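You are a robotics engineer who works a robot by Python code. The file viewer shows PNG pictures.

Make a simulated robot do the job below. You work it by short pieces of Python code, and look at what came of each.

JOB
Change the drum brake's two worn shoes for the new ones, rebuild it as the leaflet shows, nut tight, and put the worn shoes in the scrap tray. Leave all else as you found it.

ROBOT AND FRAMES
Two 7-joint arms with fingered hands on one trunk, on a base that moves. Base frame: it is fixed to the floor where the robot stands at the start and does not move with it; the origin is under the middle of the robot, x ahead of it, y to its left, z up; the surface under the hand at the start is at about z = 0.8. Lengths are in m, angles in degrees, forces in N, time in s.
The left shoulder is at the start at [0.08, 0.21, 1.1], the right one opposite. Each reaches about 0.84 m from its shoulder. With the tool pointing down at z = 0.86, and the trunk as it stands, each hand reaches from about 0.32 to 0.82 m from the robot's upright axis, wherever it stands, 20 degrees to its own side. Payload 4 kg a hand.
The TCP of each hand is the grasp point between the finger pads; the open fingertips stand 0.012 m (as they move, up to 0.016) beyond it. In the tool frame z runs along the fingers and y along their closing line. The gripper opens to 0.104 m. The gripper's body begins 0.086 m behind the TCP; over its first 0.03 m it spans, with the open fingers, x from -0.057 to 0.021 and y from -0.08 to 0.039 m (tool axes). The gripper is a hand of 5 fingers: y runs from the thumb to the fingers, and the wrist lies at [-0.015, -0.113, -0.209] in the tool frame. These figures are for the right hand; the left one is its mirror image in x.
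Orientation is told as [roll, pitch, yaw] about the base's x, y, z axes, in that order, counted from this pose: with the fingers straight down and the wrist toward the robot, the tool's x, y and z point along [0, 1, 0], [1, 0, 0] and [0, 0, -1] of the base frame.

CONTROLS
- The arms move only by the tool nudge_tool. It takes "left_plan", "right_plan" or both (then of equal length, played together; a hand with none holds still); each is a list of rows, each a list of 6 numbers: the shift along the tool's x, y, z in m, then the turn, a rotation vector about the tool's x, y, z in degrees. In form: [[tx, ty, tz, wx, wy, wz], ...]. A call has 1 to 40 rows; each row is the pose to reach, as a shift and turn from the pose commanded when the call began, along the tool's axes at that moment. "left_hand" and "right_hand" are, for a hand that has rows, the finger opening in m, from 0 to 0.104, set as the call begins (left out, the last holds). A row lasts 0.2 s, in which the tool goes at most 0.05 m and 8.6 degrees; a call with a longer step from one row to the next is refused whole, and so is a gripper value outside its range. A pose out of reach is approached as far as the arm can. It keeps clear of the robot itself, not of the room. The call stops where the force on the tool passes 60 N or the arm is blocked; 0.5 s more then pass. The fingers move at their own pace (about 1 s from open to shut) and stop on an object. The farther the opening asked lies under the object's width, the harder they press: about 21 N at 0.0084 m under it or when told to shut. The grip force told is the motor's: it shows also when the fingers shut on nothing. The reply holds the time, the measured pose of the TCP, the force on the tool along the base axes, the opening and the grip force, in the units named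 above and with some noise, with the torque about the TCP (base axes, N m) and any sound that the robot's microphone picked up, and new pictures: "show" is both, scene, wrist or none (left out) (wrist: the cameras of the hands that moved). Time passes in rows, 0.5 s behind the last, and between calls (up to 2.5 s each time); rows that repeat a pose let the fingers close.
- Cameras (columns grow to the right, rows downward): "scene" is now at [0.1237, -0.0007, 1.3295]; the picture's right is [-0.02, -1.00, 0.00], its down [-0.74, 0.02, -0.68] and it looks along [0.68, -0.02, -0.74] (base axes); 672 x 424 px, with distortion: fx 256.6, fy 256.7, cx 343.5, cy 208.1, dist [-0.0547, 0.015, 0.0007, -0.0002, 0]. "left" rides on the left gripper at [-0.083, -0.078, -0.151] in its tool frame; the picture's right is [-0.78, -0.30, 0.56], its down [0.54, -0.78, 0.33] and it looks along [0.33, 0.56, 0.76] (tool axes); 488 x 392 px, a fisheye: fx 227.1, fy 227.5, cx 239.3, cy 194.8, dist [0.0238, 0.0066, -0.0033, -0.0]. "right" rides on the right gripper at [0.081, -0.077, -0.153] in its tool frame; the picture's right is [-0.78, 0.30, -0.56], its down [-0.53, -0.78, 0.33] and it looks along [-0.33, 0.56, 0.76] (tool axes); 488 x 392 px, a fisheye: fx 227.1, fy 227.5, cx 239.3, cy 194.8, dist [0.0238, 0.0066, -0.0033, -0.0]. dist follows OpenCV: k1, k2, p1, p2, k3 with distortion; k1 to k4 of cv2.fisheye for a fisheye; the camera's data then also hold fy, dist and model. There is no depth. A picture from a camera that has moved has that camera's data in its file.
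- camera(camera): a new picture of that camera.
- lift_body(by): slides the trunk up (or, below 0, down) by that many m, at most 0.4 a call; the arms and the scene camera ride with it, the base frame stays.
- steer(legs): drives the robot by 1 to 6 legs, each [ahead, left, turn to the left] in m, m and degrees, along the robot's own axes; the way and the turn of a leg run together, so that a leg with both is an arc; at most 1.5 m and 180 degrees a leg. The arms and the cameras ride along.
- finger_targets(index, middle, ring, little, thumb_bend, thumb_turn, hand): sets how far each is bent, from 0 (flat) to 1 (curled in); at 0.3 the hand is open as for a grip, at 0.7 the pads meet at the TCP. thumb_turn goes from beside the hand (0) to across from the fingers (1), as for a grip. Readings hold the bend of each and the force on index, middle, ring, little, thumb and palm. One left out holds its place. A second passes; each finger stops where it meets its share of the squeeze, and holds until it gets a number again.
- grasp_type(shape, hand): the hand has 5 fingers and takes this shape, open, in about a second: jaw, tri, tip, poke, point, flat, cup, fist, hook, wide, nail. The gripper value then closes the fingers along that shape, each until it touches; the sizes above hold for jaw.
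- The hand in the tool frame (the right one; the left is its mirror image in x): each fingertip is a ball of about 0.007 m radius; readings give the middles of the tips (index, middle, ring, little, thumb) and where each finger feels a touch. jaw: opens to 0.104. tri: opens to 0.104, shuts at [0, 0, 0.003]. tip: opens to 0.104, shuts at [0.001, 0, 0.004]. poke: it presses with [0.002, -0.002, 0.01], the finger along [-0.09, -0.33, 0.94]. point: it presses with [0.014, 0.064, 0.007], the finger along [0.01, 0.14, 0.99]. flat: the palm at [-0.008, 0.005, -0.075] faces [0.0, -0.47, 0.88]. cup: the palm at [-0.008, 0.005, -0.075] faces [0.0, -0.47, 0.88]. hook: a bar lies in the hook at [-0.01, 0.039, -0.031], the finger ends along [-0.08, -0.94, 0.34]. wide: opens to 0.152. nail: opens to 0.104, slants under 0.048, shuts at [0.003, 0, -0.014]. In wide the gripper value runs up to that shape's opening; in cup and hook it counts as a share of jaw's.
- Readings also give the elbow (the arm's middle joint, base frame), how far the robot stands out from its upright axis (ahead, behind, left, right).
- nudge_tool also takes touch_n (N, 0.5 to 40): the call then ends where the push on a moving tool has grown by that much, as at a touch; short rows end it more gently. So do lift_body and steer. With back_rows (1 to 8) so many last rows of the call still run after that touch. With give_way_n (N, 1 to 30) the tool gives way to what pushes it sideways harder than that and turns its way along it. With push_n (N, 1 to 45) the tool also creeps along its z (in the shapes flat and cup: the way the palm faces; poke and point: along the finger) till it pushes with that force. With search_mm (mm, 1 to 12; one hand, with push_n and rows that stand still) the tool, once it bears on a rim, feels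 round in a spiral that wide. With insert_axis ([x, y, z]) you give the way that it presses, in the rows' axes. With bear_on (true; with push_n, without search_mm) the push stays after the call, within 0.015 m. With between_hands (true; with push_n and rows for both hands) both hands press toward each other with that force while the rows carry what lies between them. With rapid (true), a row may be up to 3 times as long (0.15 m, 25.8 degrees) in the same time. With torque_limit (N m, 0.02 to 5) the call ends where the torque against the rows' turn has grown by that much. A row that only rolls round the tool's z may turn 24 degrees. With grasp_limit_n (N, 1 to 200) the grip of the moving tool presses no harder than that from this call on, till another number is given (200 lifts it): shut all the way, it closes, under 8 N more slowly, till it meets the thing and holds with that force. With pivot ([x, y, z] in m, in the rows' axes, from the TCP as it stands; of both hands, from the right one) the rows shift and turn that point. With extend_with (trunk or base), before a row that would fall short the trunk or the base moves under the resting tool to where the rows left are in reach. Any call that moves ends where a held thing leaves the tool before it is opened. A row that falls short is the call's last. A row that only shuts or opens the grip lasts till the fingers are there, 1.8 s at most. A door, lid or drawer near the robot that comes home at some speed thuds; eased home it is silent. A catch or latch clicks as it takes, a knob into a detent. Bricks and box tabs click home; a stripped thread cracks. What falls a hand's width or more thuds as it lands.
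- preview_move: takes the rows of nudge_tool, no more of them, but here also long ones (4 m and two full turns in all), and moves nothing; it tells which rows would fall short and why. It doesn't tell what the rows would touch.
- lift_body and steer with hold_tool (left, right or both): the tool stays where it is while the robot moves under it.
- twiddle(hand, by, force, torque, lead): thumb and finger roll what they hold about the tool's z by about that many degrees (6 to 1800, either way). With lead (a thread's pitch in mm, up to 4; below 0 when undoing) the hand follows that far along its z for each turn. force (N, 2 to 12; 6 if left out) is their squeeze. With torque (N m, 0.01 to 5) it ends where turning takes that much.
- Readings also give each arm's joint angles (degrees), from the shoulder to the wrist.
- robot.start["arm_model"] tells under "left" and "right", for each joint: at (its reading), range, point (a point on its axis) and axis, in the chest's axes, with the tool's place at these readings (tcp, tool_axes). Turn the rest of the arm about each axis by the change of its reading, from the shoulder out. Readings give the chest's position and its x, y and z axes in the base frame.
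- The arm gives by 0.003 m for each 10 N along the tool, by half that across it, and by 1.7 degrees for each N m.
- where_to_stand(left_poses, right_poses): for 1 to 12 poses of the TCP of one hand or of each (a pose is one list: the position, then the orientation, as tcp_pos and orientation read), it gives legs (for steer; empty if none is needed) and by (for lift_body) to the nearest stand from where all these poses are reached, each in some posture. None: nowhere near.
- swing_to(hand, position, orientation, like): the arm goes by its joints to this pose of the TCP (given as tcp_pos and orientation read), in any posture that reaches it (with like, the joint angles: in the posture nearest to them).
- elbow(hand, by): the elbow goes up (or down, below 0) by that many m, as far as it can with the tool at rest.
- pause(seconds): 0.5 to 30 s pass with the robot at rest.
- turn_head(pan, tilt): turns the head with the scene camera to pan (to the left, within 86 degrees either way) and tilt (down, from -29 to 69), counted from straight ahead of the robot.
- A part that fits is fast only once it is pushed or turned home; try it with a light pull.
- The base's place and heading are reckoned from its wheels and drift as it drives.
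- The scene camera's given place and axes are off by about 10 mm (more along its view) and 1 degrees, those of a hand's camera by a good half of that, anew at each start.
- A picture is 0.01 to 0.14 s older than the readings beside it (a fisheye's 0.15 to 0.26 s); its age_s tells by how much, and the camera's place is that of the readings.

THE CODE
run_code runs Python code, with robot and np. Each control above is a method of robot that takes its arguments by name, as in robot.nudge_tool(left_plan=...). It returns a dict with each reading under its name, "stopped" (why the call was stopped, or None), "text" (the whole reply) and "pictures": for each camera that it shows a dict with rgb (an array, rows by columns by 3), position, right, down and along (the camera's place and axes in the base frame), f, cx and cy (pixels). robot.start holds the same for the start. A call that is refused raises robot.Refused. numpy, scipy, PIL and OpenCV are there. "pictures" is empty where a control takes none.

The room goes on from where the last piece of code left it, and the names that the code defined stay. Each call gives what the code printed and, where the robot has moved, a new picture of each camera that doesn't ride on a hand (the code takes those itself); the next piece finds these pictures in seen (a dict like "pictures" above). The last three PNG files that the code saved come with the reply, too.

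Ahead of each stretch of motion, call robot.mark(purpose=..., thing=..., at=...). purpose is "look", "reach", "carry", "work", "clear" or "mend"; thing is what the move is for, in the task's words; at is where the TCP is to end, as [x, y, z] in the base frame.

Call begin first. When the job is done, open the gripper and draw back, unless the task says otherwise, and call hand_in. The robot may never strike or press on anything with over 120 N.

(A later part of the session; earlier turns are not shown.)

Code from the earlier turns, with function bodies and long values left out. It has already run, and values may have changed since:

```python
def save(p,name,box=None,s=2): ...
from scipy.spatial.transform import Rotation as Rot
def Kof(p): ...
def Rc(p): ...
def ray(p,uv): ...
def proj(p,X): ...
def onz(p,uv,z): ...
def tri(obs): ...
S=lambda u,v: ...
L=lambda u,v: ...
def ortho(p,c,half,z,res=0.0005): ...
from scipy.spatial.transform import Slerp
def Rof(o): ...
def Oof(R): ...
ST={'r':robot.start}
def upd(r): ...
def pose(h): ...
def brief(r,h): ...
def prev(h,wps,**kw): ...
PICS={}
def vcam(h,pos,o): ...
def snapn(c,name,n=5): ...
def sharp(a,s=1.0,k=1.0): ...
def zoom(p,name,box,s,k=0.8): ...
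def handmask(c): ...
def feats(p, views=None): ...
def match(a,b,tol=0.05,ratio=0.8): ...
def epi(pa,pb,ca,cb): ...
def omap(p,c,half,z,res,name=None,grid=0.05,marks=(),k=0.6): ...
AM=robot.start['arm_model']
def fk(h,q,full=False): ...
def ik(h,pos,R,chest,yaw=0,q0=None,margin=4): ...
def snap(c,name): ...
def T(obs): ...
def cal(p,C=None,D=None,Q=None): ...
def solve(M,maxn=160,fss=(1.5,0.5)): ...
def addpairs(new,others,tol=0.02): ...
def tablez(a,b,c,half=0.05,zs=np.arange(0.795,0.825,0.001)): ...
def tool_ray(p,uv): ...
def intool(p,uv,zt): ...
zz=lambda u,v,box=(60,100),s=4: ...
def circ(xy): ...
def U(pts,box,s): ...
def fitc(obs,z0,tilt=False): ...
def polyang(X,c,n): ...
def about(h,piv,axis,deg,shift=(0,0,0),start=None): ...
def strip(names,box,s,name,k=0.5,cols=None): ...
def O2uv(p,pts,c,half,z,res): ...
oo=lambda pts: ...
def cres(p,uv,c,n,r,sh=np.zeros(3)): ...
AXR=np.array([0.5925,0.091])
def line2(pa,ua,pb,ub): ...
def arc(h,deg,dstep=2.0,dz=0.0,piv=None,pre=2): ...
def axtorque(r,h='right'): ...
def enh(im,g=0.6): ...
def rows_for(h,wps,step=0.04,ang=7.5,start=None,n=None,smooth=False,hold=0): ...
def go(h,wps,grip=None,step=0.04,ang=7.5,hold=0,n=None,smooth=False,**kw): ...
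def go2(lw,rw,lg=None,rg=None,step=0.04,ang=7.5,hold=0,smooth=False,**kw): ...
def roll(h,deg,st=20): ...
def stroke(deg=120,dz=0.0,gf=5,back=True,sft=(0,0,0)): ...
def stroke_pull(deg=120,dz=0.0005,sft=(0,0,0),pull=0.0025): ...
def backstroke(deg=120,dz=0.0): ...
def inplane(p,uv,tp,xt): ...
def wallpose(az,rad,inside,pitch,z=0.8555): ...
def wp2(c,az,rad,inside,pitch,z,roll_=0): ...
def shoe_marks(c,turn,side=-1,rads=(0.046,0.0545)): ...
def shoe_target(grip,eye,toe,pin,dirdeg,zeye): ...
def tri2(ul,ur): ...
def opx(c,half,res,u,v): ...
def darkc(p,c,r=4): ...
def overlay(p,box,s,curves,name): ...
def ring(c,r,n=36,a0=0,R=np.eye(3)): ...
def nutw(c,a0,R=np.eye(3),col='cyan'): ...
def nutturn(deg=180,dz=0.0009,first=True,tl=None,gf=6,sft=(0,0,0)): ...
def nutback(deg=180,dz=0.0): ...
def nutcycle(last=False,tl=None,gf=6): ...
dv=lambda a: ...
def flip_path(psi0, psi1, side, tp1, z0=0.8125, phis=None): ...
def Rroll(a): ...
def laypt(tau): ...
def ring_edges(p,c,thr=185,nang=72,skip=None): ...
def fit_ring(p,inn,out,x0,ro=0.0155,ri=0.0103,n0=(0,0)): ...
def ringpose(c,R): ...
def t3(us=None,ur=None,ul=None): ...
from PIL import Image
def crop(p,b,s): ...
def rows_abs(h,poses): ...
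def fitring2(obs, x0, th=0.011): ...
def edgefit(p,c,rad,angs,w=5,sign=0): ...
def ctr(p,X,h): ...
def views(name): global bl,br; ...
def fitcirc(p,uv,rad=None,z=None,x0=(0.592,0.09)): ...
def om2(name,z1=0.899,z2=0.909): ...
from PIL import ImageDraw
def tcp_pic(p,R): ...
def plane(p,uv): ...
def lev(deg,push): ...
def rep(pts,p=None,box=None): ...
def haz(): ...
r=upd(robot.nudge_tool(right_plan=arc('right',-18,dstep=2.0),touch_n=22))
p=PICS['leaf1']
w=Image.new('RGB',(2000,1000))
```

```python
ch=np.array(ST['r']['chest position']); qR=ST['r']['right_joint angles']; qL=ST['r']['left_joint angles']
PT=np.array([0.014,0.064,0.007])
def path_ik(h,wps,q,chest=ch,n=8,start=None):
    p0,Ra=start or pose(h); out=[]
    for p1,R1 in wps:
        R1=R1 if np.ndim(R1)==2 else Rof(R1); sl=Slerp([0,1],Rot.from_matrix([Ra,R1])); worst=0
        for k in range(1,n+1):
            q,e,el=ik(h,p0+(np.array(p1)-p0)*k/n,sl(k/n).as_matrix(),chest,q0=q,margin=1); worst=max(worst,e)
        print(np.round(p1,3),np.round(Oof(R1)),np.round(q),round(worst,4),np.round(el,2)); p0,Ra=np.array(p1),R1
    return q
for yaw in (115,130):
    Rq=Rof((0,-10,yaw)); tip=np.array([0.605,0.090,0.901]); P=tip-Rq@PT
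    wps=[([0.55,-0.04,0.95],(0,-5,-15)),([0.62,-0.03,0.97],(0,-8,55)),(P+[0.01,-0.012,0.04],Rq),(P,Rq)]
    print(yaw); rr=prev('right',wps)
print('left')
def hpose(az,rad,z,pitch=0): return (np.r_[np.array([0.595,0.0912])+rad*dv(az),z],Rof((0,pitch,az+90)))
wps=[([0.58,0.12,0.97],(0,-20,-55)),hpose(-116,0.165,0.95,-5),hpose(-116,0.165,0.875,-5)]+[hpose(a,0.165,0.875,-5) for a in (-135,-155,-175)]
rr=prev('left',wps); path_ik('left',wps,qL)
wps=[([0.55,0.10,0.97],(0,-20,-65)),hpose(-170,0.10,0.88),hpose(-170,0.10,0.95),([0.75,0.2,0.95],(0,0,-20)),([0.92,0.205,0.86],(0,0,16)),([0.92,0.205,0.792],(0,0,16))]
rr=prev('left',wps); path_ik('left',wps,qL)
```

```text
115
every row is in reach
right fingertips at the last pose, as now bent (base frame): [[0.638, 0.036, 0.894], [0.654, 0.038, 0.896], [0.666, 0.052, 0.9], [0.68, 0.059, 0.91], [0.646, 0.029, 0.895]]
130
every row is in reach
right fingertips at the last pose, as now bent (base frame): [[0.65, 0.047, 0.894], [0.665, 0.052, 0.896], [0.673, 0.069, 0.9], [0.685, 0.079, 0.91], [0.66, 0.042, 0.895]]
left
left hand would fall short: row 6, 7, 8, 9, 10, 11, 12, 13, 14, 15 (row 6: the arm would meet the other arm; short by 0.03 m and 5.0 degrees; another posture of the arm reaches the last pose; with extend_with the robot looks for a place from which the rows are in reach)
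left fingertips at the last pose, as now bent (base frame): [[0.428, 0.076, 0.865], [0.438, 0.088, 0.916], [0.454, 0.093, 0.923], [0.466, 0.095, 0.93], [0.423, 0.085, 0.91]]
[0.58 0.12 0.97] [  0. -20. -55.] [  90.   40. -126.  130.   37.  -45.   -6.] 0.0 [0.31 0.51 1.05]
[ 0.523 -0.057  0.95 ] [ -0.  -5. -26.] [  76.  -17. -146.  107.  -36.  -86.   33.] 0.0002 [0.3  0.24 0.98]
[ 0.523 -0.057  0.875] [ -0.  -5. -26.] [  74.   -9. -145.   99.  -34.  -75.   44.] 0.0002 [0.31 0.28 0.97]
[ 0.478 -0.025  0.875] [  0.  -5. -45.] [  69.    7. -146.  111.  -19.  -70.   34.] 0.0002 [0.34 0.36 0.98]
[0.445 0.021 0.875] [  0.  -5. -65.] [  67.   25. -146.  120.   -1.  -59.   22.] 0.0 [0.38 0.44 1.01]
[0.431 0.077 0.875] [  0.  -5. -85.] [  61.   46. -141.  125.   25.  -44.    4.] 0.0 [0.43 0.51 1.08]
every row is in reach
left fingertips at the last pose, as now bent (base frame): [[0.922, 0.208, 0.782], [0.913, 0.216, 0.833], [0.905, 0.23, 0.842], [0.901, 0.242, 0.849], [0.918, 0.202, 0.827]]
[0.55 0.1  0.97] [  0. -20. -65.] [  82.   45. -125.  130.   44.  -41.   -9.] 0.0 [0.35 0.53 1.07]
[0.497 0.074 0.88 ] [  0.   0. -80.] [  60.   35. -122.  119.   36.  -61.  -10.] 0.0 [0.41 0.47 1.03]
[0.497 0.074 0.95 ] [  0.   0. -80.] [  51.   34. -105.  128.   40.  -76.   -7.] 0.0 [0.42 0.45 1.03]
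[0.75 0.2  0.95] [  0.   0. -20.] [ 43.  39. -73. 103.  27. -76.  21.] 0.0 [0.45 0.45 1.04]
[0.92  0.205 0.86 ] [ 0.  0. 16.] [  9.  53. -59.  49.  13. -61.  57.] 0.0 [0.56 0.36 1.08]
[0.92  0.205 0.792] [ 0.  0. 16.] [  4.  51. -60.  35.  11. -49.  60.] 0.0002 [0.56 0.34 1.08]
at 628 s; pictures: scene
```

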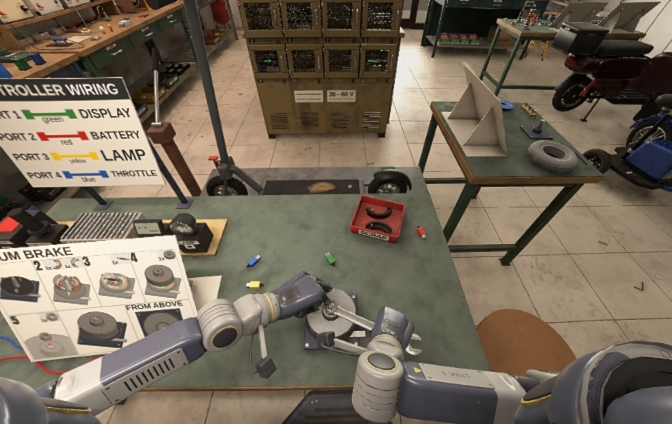

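```python
def rpose(az,pitch,rad=0.130,lag=0,roll_=0):
    Rq=Rof((roll_,pitch,az+90+lag)); s=np.r_[AXR+rad*dv(az),0.896]; return s-Rq@np.array([0,-0.002,-0.022]),Rq
for dz in (0,-0.1,0.1):
  for pitch in (-20,-5,10,25):
    q=np.array(qR); last=None
    for t in np.linspace(0,1,6):
        q,e,el=ik('right',*rpose(-116.4,-5+(pitch+5)*t),ch+[0,0,dz*t],q0=q,margin=1)
    for az in np.arange(-118,-185,-2):
        q2,e,el2=ik('right',*rpose(az,pitch),ch+[0,0,dz],q0=q,margin=1)
        if e>0.001: break
        q=q2; last=az; el=el2
    print('dz',dz,'pitch',pitch,'last az',last,np.round(q),np.round(el,2))
# other postures at az -165
rng=np.random.default_rng(0); lo,hi=np.array(AM['right']['range']).T
for az in (-116.4,-140,-165):
  sols=[]
  for i in range(60):
    q,e,el=ik('right',*rpose(az,5),ch,q0=rng.uniform(lo,hi),margin=1)
    if e<0.001: sols.append(np.r_[np.round(q),np.round(el,2)])
  print(az); print(np.array(sorted(sols,key=lambda s:s[4]))[::3])
```

```text
dz 0 pitch -20 last az None [  55.   32. -146.  116.  -33. -114.  110.] [ 0.42 -0.26  1.03]
dz 0 pitch -5 last az -122 [  68.   26. -146.  121.  -26. -113.  104.] [ 0.38 -0.26  1.01]
dz 0 pitch 10 last az -132 [  82.   19. -146.  123.  -17. -114.  100.] [ 0.33 -0.23  0.99]
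dz 0 pitch 25 last az -166 [  26.   36. -109.  118.   33. -114.  171.] [ 0.49 -0.21  1.03]
dz -0.1 pitch -20 last az None [  73.   22. -146.  133.  -47. -114.   78.] [ 0.36 -0.24  0.9 ]
dz -0.1 pitch -5 last az None [  86.   16. -146.  137.  -36. -114.   69.] [ 0.33 -0.22  0.89]
dz -0.1 pitch 10 last az None [ 105.   10. -146.  138.  -21. -114.   57.] [ 0.31 -0.17  0.88]
dz -0.1 pitch 25 last az -150 [  21.   63.  -98.  132.   63. -114.  170.] [ 0.58 -0.23  1.04]
dz 0.1 pitch -20 last az -128 [  48.   20. -145.   91.  -30. -114.  130.] [ 0.4  -0.21  1.1 ]
dz 0.1 pitch -5 last az -146 [  66.   10. -146.   93.  -25. -114.  130.] [ 0.35 -0.18  1.08]
dz 0.1 pitch 10 last az -184 [  57.  -16. -110.   84.  -30. -113.  145.] [ 0.27 -0.06  1.08]
dz 0.1 pitch 25 last az -184 [  80.    3. -145.   96.   -3. -105.  159.] [ 0.33 -0.15  1.07]
-116.4
[[  32.     62.   -132.    125.   -160.    101.    -44.      0.55   -0.27    1.14]
 [   1.     89.   -146.    125.   -138.     79.    -10.      0.63   -0.13    1.28]
 [  58.    -65.    -47.    125.    -50.    -43.     11.      0.17    0.11    1.16]
 [  23.    -36.    -45.    125.    -45.    -73.     42.      0.15   -0.06    1.04]
 [-106.     80.    139.    125.    -39.    -28.    -16.      0.24    0.17    1.24]
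 [ -70.    -22.     18.    125.    -25.    -98.     76.      0.28   -0.23    1.  ]
 [ -94.     89.    146.    125.    -17.    -20.    -49.      0.3     0.18    1.28]
 [   8.     84.   -142.    125.     38.    -85.    163.      0.63   -0.17    1.26]
 [   1.     89.   -146.    125.     42.    -79.    170.      0.63   -0.13    1.28]
 [  21.    -35.    -45.    125.    135.     74.   -138.      0.16   -0.06    1.03]
 [-106.     80.    139.    125.    141.     28.    164.      0.24    0.17    1.24]
 [ -16.    -23.    -23.    125.    143.     87.   -121.      0.21   -0.16    1.  ]
 [ -94.     89.    146.    125.    163.     20.    132.      0.3     0.18    1.28]]
-140
[[  11.     58.   -122.    118.   -139.    113.    -11.      0.58   -0.18    1.12]
 [   1.     70.   -127.    118.   -127.    102.      0.      0.62   -0.14    1.18]
 [  -2.     75.   -129.    118.   -123.     98.      3.      0.62   -0.12    1.21]
 [-104.     95.    146.    118.   -114.    -17.     73.      0.25    0.17    1.32]
 [-106.     94.    144.    118.   -110.    -19.     70.      0.24    0.17    1.31]
 [ -25.     95.   -146.    118.   -105.     70.     16.      0.61   -0.      1.32]
 [  46.    -65.    -55.    118.    -80.    -58.     65.      0.13    0.07    1.16]
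 [   7.    -23.    -56.    118.    -53.   -103.     84.      0.2    -0.12    1.  ]
 [ -21.    -14.    -37.    118.    -42.   -112.     93.      0.26   -0.16    0.98]
 [ -31.    -12.    -29.    118.    -40.   -114.     95.      0.27   -0.16    0.98]
 [ -10.     83.   -135.    118.     64.    -87.   -171.      0.63   -0.08    1.25]
 [-104.     96.    146.    118.     66.     16.   -107.      0.25    0.17    1.32]
 [  46.    -65.    -55.    118.    100.     59.   -115.      0.13    0.07    1.15]
 [  38.    -54.    -59.    118.    106.     71.   -112.      0.12    0.02    1.11]]
-165
[[-106.     97.    142.    106.   -133.    -41.    115.      0.24    0.17    1.33]
 [-106.     97.    141.    106.   -132.    -42.    114.      0.24    0.17    1.32]
 [  -6.     59.   -110.    106.   -117.    113.     16.      0.59   -0.1     1.12]
 [  50.    -65.    -67.    106.    -91.    -79.     98.      0.14    0.08    1.15]
 [ -26.     90.   -133.    106.    -88.     77.     24.      0.61    0.      1.29]
 [ -35.     98.   -143.    106.    -78.     66.     22.      0.58    0.04    1.33]
 [  39.    -30.    -87.    106.    -62.   -114.    106.      0.2    -0.04    1.01]
 [-102.    100.    145.    106.     41.     39.    -61.      0.26    0.17    1.34]
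 [ -16.     77.   -122.    106.     80.    -94.   -157.      0.62   -0.05    1.22]
 [  50.    -65.    -66.    106.     89.     79.    -82.      0.14    0.08    1.15]]
at 628 s; pictures: none, as the robot has not moved
```

```python
def rpose(az,pitch,rad=0.130,lag=0,roll_=0,zt=-0.022,yt=-0.002):
    Rq=Rof((roll_,pitch,az+90+lag)); s=np.r_[AXR+rad*dv(az),0.896]; return s-Rq@np.array([0,yt,zt]),Rq
for pitch,lag,rl in ((15,0,0),(22,0,0),(15,10,0),(22,10,0),(10,10,8),(10,10,-8)):
    P=[rpose(-116.4,-5+(pitch+5)*t,lag=lag*t,roll_=rl*t) for t in (0.25,0.5,0.75,1)]+[rpose(-116.4-5*k,pitch,lag=lag,roll_=rl) for k in range(1,13)]
    t=robot.preview_move(right_plan=rows_abs('right',P))['text']; print(pitch,lag,rl,t.split('\n')[0][:230])
```

```text
15 0 0 right hand would fall short: row 12, 13, 14, 15, 16 (row 12: joint 6, 7 at its end (1 is at the shoulder); short by 0.006 m and 2.0 degrees; the last pose is in reach with the trunk moved by 0.05 m; with extend_with the robot look
22 0 0 right hand would fall short: row 14, 15, 16 (row 14: joint 6, 7 at its end (1 is at the shoulder); short by 0.01 m and 4.0 degrees; the last pose is in reach with the trunk moved by 0.05 m; with extend_with the robot looks for a p
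15 10 0 right hand would fall short: row 14, 15, 16 (row 14: joint 6, 7 at its end (1 is at the shoulder); short by 0.013 m and 5.0 degrees; the last pose is in reach with the trunk moved by 0.05 m; with extend_with the robot looks for a 
22 10 0 right hand would fall short: row 15, 16 (row 15: joint 6, 7 at its end (1 is at the shoulder); short by 0.004 m and 2.0 degrees; another posture of the arm reaches the last pose; with extend_with the robot looks for a place from w
10 10 8 right hand would fall short: row 12, 13, 14, 15, 16 (row 12: joint 6, 7 at its end (1 is at the shoulder); short by 0.011 m and 5.0 degrees; another posture of the arm reaches the last pose; with extend_with the robot looks for a 
10 10 -8 right hand would fall short: row 14, 15, 16 (row 14: joint 6, 7 at its end (1 is at the shoulder); short by 0.014 m and 5.0 degrees; the last pose is in reach with the trunk moved by 0.05 m; with extend_with the robot looks for a
at 628 s; pictures: scene
```

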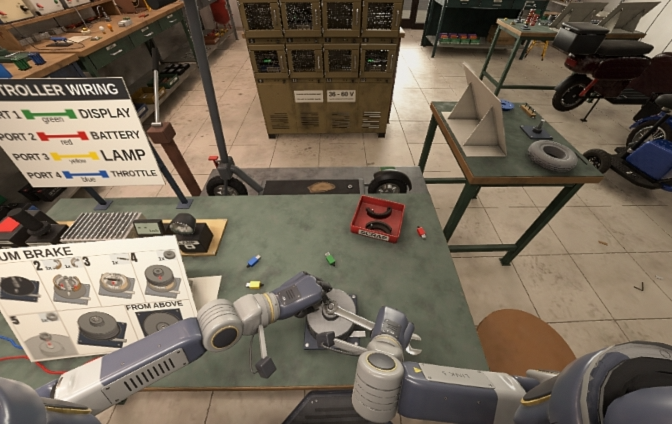

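```python
pR,RR=pose('right'); p_nom,_=rpose(-116.4,-5); d0=pR-p_nom; print(d0)
N=11; P=[]
for k in range(1,N+1):
    t=k/N; s=min(1,k/9)
    p_,R_=rpose(-116.4-23*t,-5+21*s,lag=2*s,zt=-0.022-0.006*s,yt=-0.002+0.002*s); P.append((p_+d0*[1-t,1-t,1],R_))
robot.mark(purpose='work',thing='nut',at=[float(v) for v in P[-1][0]])
print(robot.preview_move(right_plan=rows_abs('right',P))['text'][:100])
r=upd(robot.nudge_tool(right_plan=rows_abs('right',P),touch_n=20)); brief(r,'right'); brief(r,'left'); print(r.get('right_touch'),r['right_bend'],'T',axtorque(r),'az',haz(),r['right_joint angles'])
ps=snapn('scene','s156',3); pr=snapn('right','r156',4); pl=snapn('left','l156',3)
views('v156')
```

```text
[-0.0006  0.0011 -0.0002]
every row is in reach
right fingertips at the last pose, as now bent (base frame): [[0.492, 0.014, 0
right t 632.1 stop: stopped in row 11 (right hand): the force on the tool changed by as much as was asked; the commanded pose now lies on the row's line, as far along as the tool got | p [0.5074, -0.0037, 0.872] o [-0.1, 15.2, -41.7] F [8.1, -8.8, -5.1] M [0.31, 0.25, 0.58] gap 0.0 gf 21.0 ff [8.4, 0.0, 0.0, 12.5, 8.5, 0.1]
    right joints allow a turn about the tool's z of: [30.0, -100.0] / stopped in row 11 (right hand): the force on the tool changed by as much as was asked; the commanded pose now lies on the row's line, as far along as the tool got
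left t 632.1 stop: stopped in row 11 (right hand): the force on the tool changed by as much as was asked; the commanded pose now lies on the row's line, as far along as the tool got | p [0.6011, 0.102, 0.9102] o [-0.1, -28.8, -62.6] F [-2.8, 7.6, 10.9] M [-0.25, 0.18, -1.43] gap 0.0 gf 0.1 ff [352.0, 0.0, 0.1, 0.0, 0.0, 0.0]
    right joints allow a turn about the tool's z of: [30.0, -100.0] / stopped in row 11 (right hand): the force on the tool changed by as much as was asked; the commanded pose now lies on the row's line, as far along as the tool got
[[0.0072, 0.0101, -0.0303], None, None, [-0.0479, 0.0155, -0.033], [0.0002, -0.0089, -0.0237]] [0.7, 0.73, 0.71, 0.68, 0.69, 1.0] T 2.1 az -130.6 [31.6, 57.8, -124.5, 123.9, 32.2, -102.4, 145.9]
at 632 s; pictures: scene, v156_z.png, v156_w.png
```

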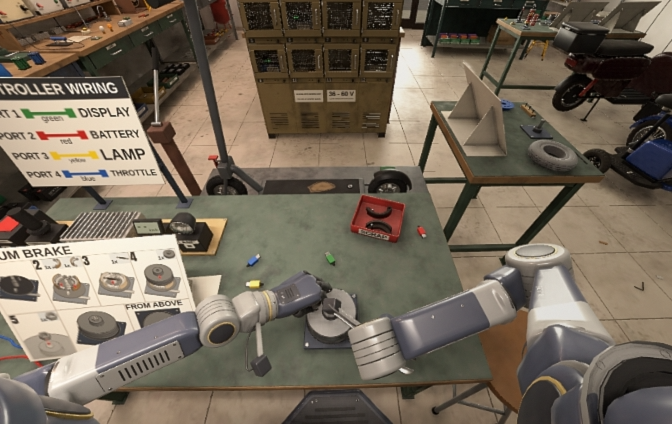

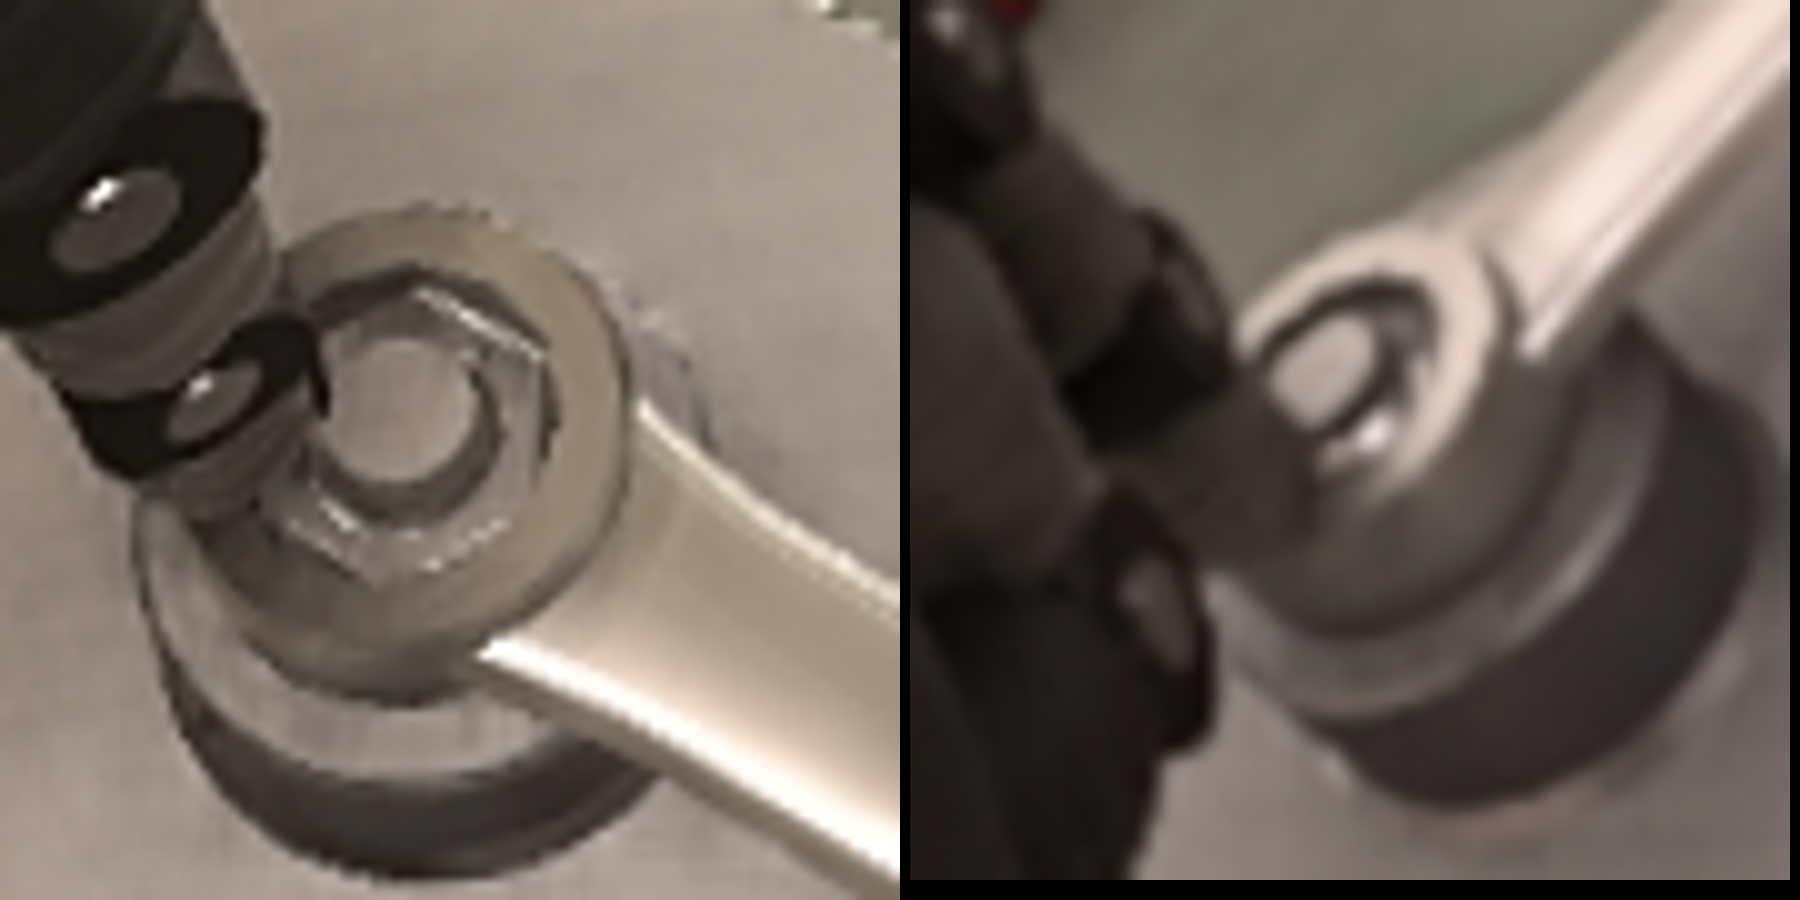

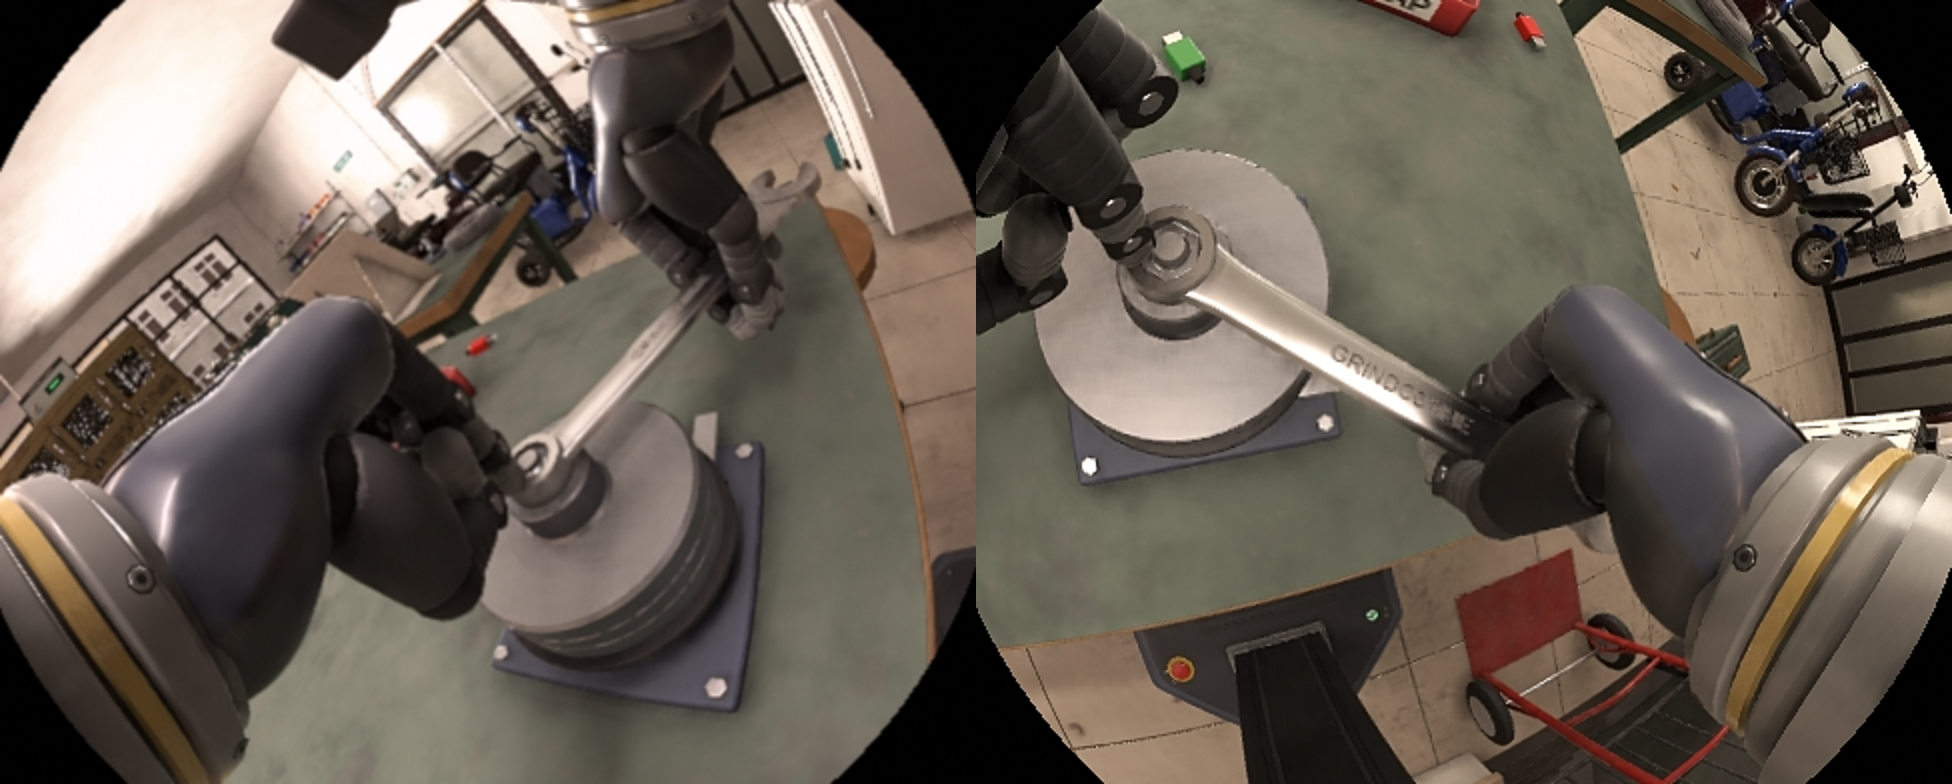

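```python
print(ST['r']['text'])
pr=snapn('right','r157',6); pl=snapn('left','l157',6); ps=snapn('scene','s157',6)
zoom(pr,'r157z.png',ctr(pr,(0.596,0.098,0.903),30),15); zoom(pl,'l157z.png',ctr(pl,(0.598,0.098,0.903),25),18); zoom(ps,'s157z.png',ctr(ps,(0.596,0.098,0.903),22),20)
```

```text
time_s: 632.1
left_tcp_pos: [0.6011, 0.102, 0.9102]
left_orientation: [-0.1, -28.8, -62.6]
left_force: [-2.8, 7.6, 10.9]
left_still pressing with: 12
left_moment: [-0.25, 0.18, -1.43]
left_finger_gap: 0.0
left_grasp_force: 0.1
left_shape: poke
left_bend: [0.73, 0.93, 0.95, 0.96, 1.0, 1.0]
left_finger forces: [352.0, 0.0, 0.1, 0.0, 0.0, 0.0]
left_fingertips: [[-0.005, -0.0043, 0.0013], [0.0088, -0.0031, -0.0464], [0.0249, -0.0068, -0.0549], [0.0369, -0.0086, -0.0624], [-0.0057, -0.0032, -0.0409]]
left_touch: [[-0.0049, -0.0023, 0.0085], -, -, -, -]
left_joint angles: [75.6, 52.1, -131.4, 112.8, 56.6, -10.6, -20.1]
left_elbow: [0.3786, 0.5475, 1.0974]
right_tcp_pos: [0.5074, -0.0037, 0.872]
right_orientation: [-0.1, 15.2, -41.7]
right_force: [8.1, -8.8, -5.1]
right_moment: [0.31, 0.25, 0.58]
right_finger_gap: 0.0
right_grasp_force: 21.0
right_shape: jaw
right_bend: [0.7, 0.73, 0.71, 0.68, 0.69, 1.0]
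right_finger forces: [8.4, 0.0, 0.0, 12.5, 8.5, 0.1]
right_fingertips: [[0.0045, 0.0027, 0.0042], [-0.0115, -0.0018, 0.0007], [-0.0271, 0.0069, -0.001], [-0.0426, 0.0107, -0.0113], [-0.0004, -0.0035, 0.0003]]
right_touch: [[0.0072, 0.0101, -0.0303], -, -, [-0.0479, 0.0155, -0.033], [0.0002, -0.0089, -0.0237]]
right_joint angles: [31.6, 57.8, -124.5, 123.9, 32.2, -102.4, 145.9]
right_elbow: [0.5445, -0.2629, 1.1216]
right joints allow a turn about the tool's z of: [30.0, -100.0]
trunk travel left (down, up): [-0.645, 0.195]
robot x, y, heading: [0.2483, 0.0961, -0.4]
stands out: [0.4, 0.27, 0.523, 0.428]
chest position: [0.2559, 0.0953, 1.27]
chest axes: [[1.0, -0.0022, -0.0027], [0.0022, 1.0, 0.0003], [0.0027, -0.0003, 1.0]]
head pan, tilt: [-1.3, 47.2]
stopped in row 11 (right hand): the force on the tool changed by as much as was asked; the commanded pose now lies on the row's line, as far along as the tool got
at 632 s; pictures: r157z.png, l157z.png, s157z.png
```

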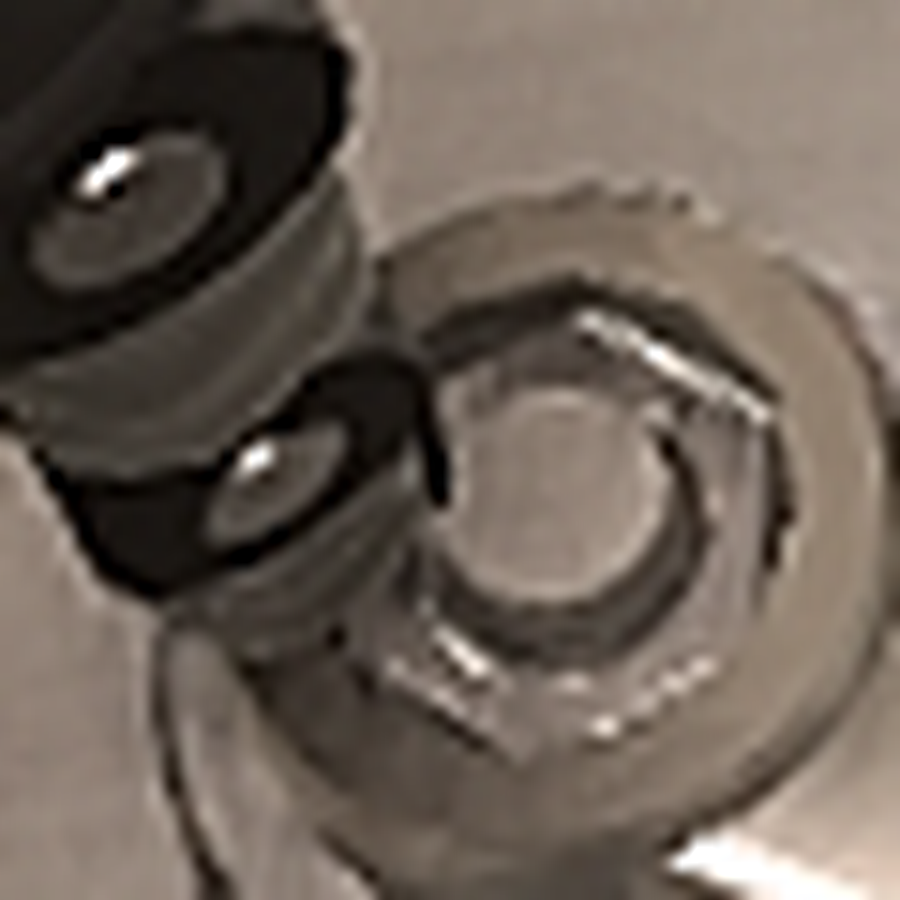

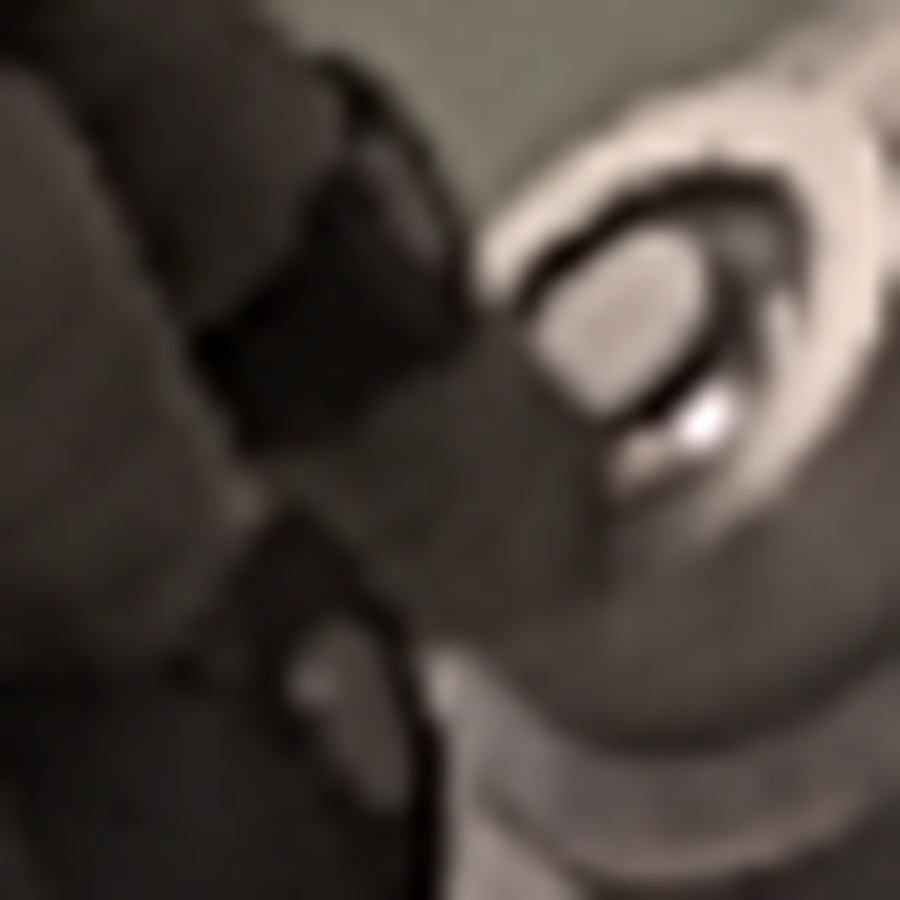

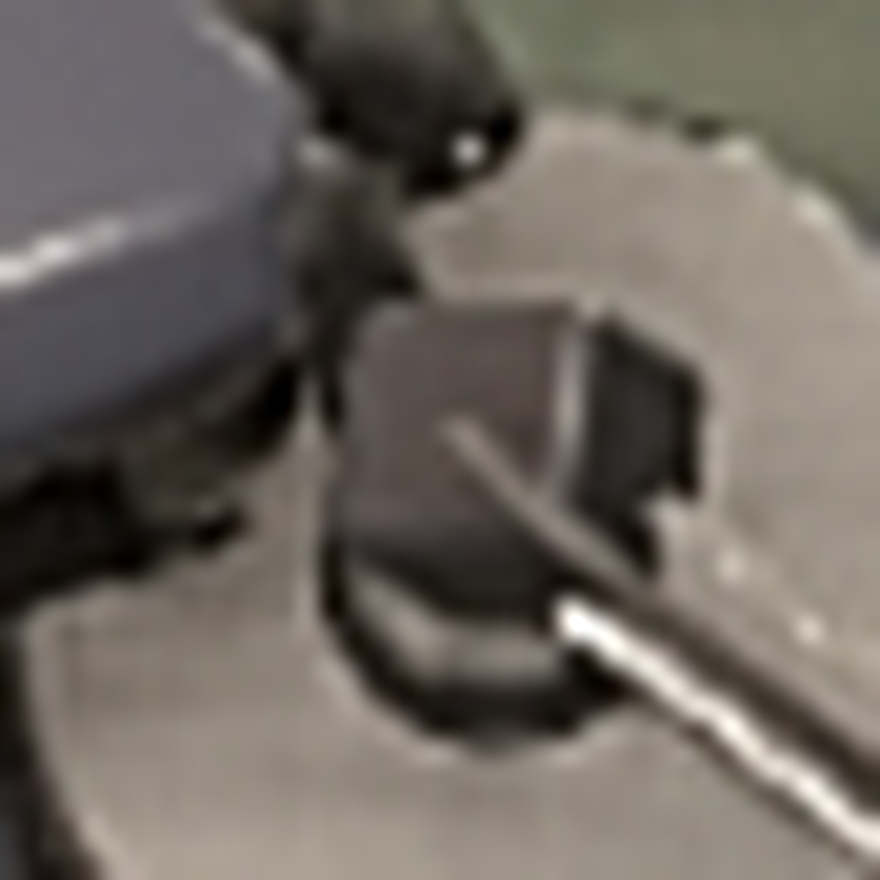

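```python
import inspect
ps=snapn('scene','s158',3); pr=snapn('right','r158',3); pl=snapn('left','l158',3)
views('v158')
print(ST['r']['text'])
```

```text
time_s: 632.1
left_tcp_pos: [0.6011, 0.102, 0.9102]
left_orientation: [-0.1, -28.8, -62.6]
left_force: [-2.8, 7.6, 10.9]
left_still pressing with: 12
left_moment: [-0.25, 0.18, -1.43]
left_finger_gap: 0.0
left_grasp_force: 0.1
left_shape: poke
left_bend: [0.73, 0.93, 0.95, 0.96, 1.0, 1.0]
left_finger forces: [352.0, 0.0, 0.1, 0.0, 0.0, 0.0]
left_fingertips: [[-0.005, -0.0043, 0.0013], [0.0088, -0.0031, -0.0464], [0.0249, -0.0068, -0.0549], [0.0369, -0.0086, -0.0624], [-0.0057, -0.0032, -0.0409]]
left_touch: [[-0.0049, -0.0023, 0.0085], -, -, -, -]
left_joint angles: [75.6, 52.1, -131.4, 112.8, 56.6, -10.6, -20.1]
left_elbow: [0.3786, 0.5475, 1.0974]
right_tcp_pos: [0.5074, -0.0037, 0.872]
right_orientation: [-0.1, 15.2, -41.7]
right_force: [8.1, -8.8, -5.1]
right_moment: [0.31, 0.25, 0.58]
right_finger_gap: 0.0
right_grasp_force: 21.0
right_shape: jaw
right_bend: [0.7, 0.73, 0.71, 0.68, 0.69, 1.0]
right_finger forces: [8.4, 0.0, 0.0, 12.5, 8.5, 0.1]
right_fingertips: [[0.0045, 0.0027, 0.0042], [-0.0115, -0.0018, 0.0007], [-0.0271, 0.0069, -0.001], [-0.0426, 0.0107, -0.0113], [-0.0004, -0.0035, 0.0003]]
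right_touch: [[0.0072, 0.0101, -0.0303], -, -, [-0.0479, 0.0155, -0.033], [0.0002, -0.0089, -0.0237]]
right_joint angles: [31.6, 57.8, -124.5, 123.9, 32.2, -102.4, 145.9]
right_elbow: [0.5445, -0.2629, 1.1216]
right joints allow a turn about the tool's z of: [30.0, -100.0]
trunk travel left (down, up): [-0.645, 0.195]
robot x, y, heading: [0.2483, 0.0961, -0.4]
stands out: [0.4, 0.27, 0.523, 0.428]
chest position: [0.2559, 0.0953, 1.27]
chest axes: [[1.0, -0.0022, -0.0027], [0.0022, 1.0, 0.0003], [0.0027, -0.0003, 1.0]]
head pan, tilt: [-1.3, 47.2]
stopped in row 11 (right hand): the force on the tool changed by as much as was asked; the commanded pose now lies on the row's line, as far along as the tool got
at 632 s; pictures: v158_z.png, v158_w.png
```

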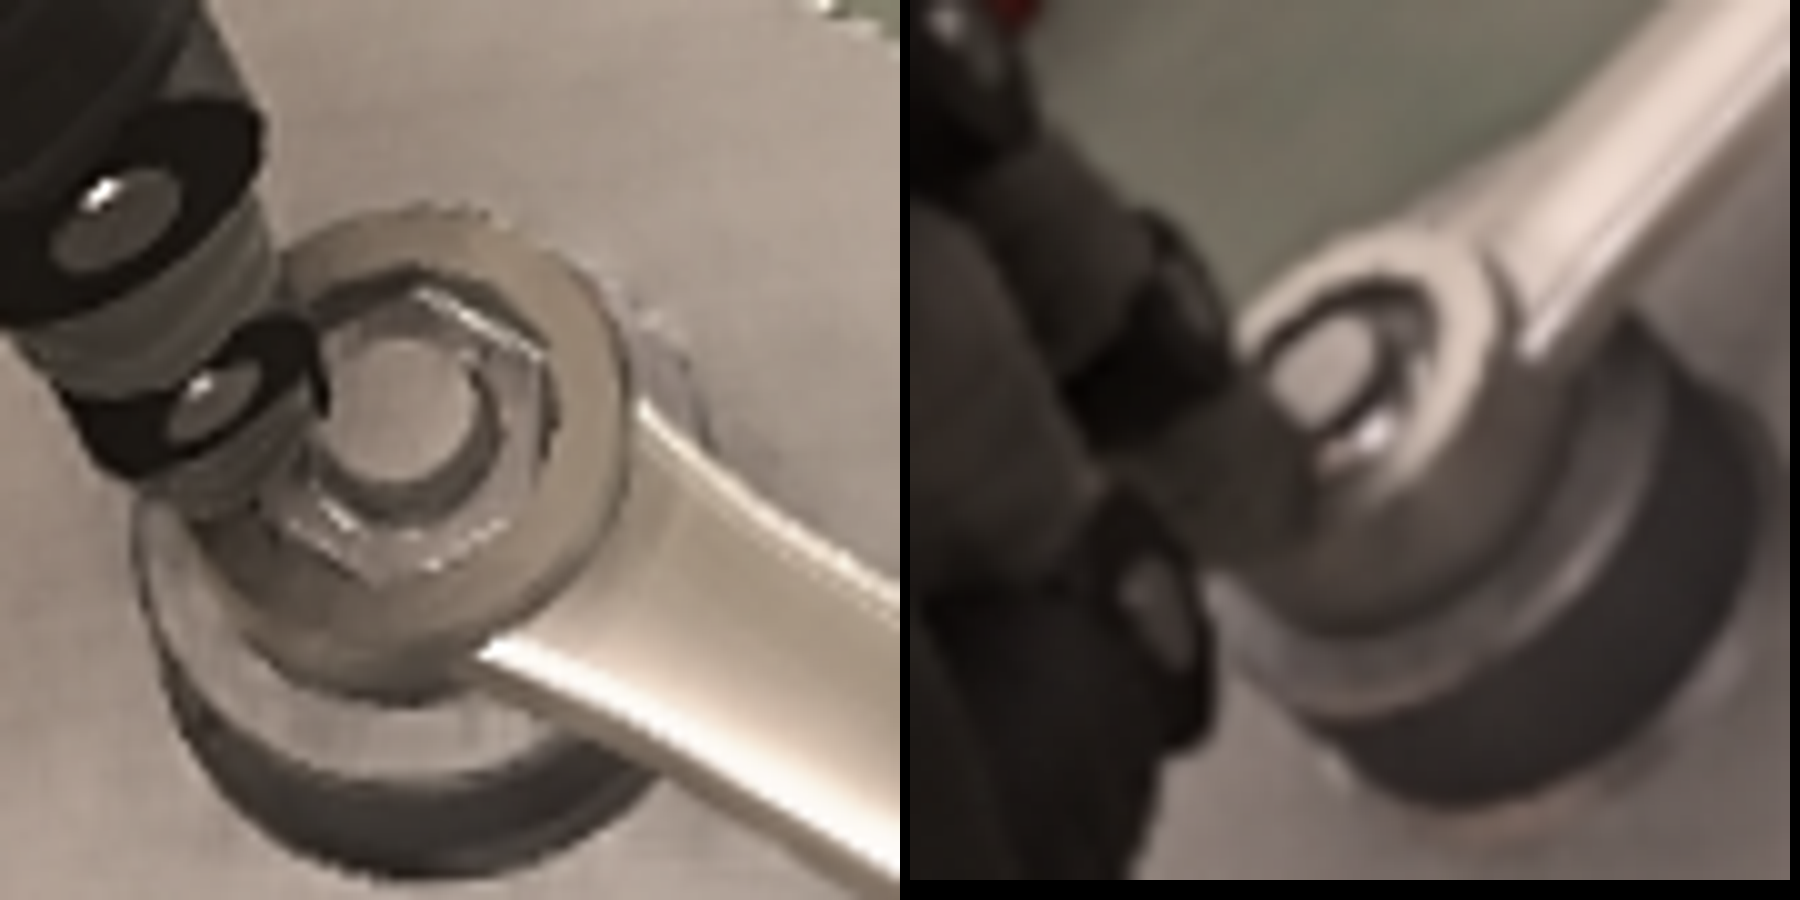

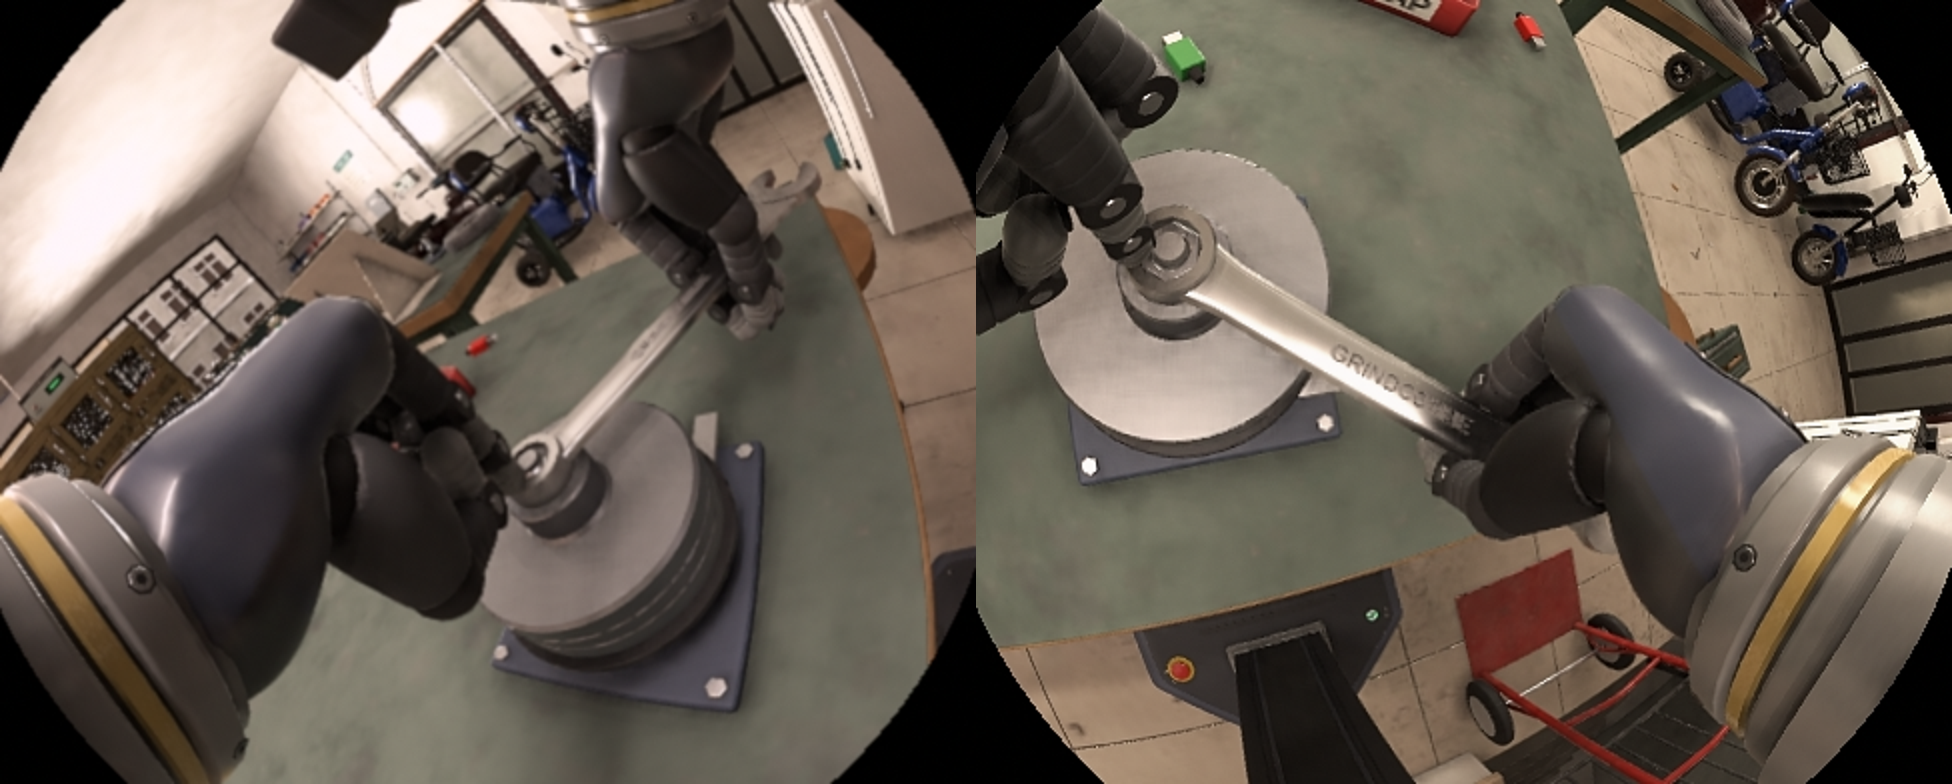

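```python
AXL=np.array([0.595,0.0912,0.9])
p1,R1=about('left',AXL,(0,0,1),-8)
robot.mark(purpose='mend',thing='spanner',at=[float(v) for v in p1])
wps=[about('left',AXL,(0,0,1),-2*(k+1)) for k in range(4)]
rows=rows_abs('left',wps); rows+= [rows[-1]]*2
r=upd(robot.nudge_tool(left_plan=rows)); brief(r,'left'); brief(r,'right'); print(axtorque(r),r['left_bend'],r['left_fingertips'][0],r.get('left_touch'))
```

```text
left t 633.8 stop: None | p [0.6005, 0.1029, 0.9087] o [-0.3, -28.5, -70.7] F [-8.0, 10.2, 9.2] M [-0.17, 0.15, -1.41] gap 0.0 gf 0.0 ff [349.4, 0.0, 0.0, 0.1, 0.0, 0.0]
    left joints allow a turn about the tool's z of: [270.0, -30.0]
right t 633.8 stop: None | p [0.5074, -0.0037, 0.8718] o [0.1, 15.0, -41.7] F [9.4, -9.2, -3.9] M [0.29, 0.27, 0.6] gap 0.0 gf 21.0 ff [8.0, 0.0, 0.0, 12.5, 7.5, 0.0]
    left joints allow a turn about the tool's z of: [270.0, -30.0]
2.27 [0.72, 0.93, 0.95, 0.96, 1.0, 1.0] [-0.0024, -0.0031, 0.0011] [[-0.003, 0.0005, 0.0085], None, None, None, None]
at 634 s; pictures: scene
```

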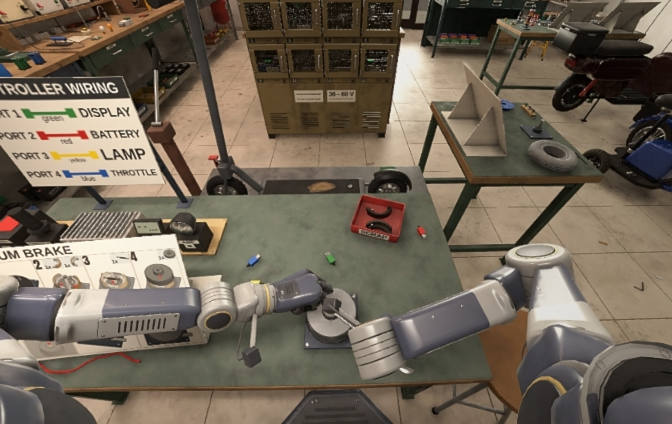

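```python
ps=snapn('scene','s159',3); pr=snapn('right','r159',4); pl=snapn('left','l159',4)
views('v159')
def gam(p,box,s,g=0.55):
    a=np.array(crop(p,box,s)).astype(float)/255
    return Image.fromarray((255*np.clip(a**g,0,1)).astype(np.uint8))
ks=[k for k in PICS if k.startswith('r15')]
print(ks)
w=Image.new('RGB',(1800,1200))
for i,k in enumerate(ks[-6:]):
    p=PICS[k]; b=ctr(p,(0.596,0.1,0.91),50)
    w.paste(gam(p,b,6),((i%3)*600,(i//3)*600))
w.save('hist.png')
```

```text
['r150', 'r151', 'r152', 'r153', 'r154', 'r155', 'r156', 'r157', 'r158', 'r159']
at 634 s; pictures: v159_z.png, v159_w.png, hist.png
```

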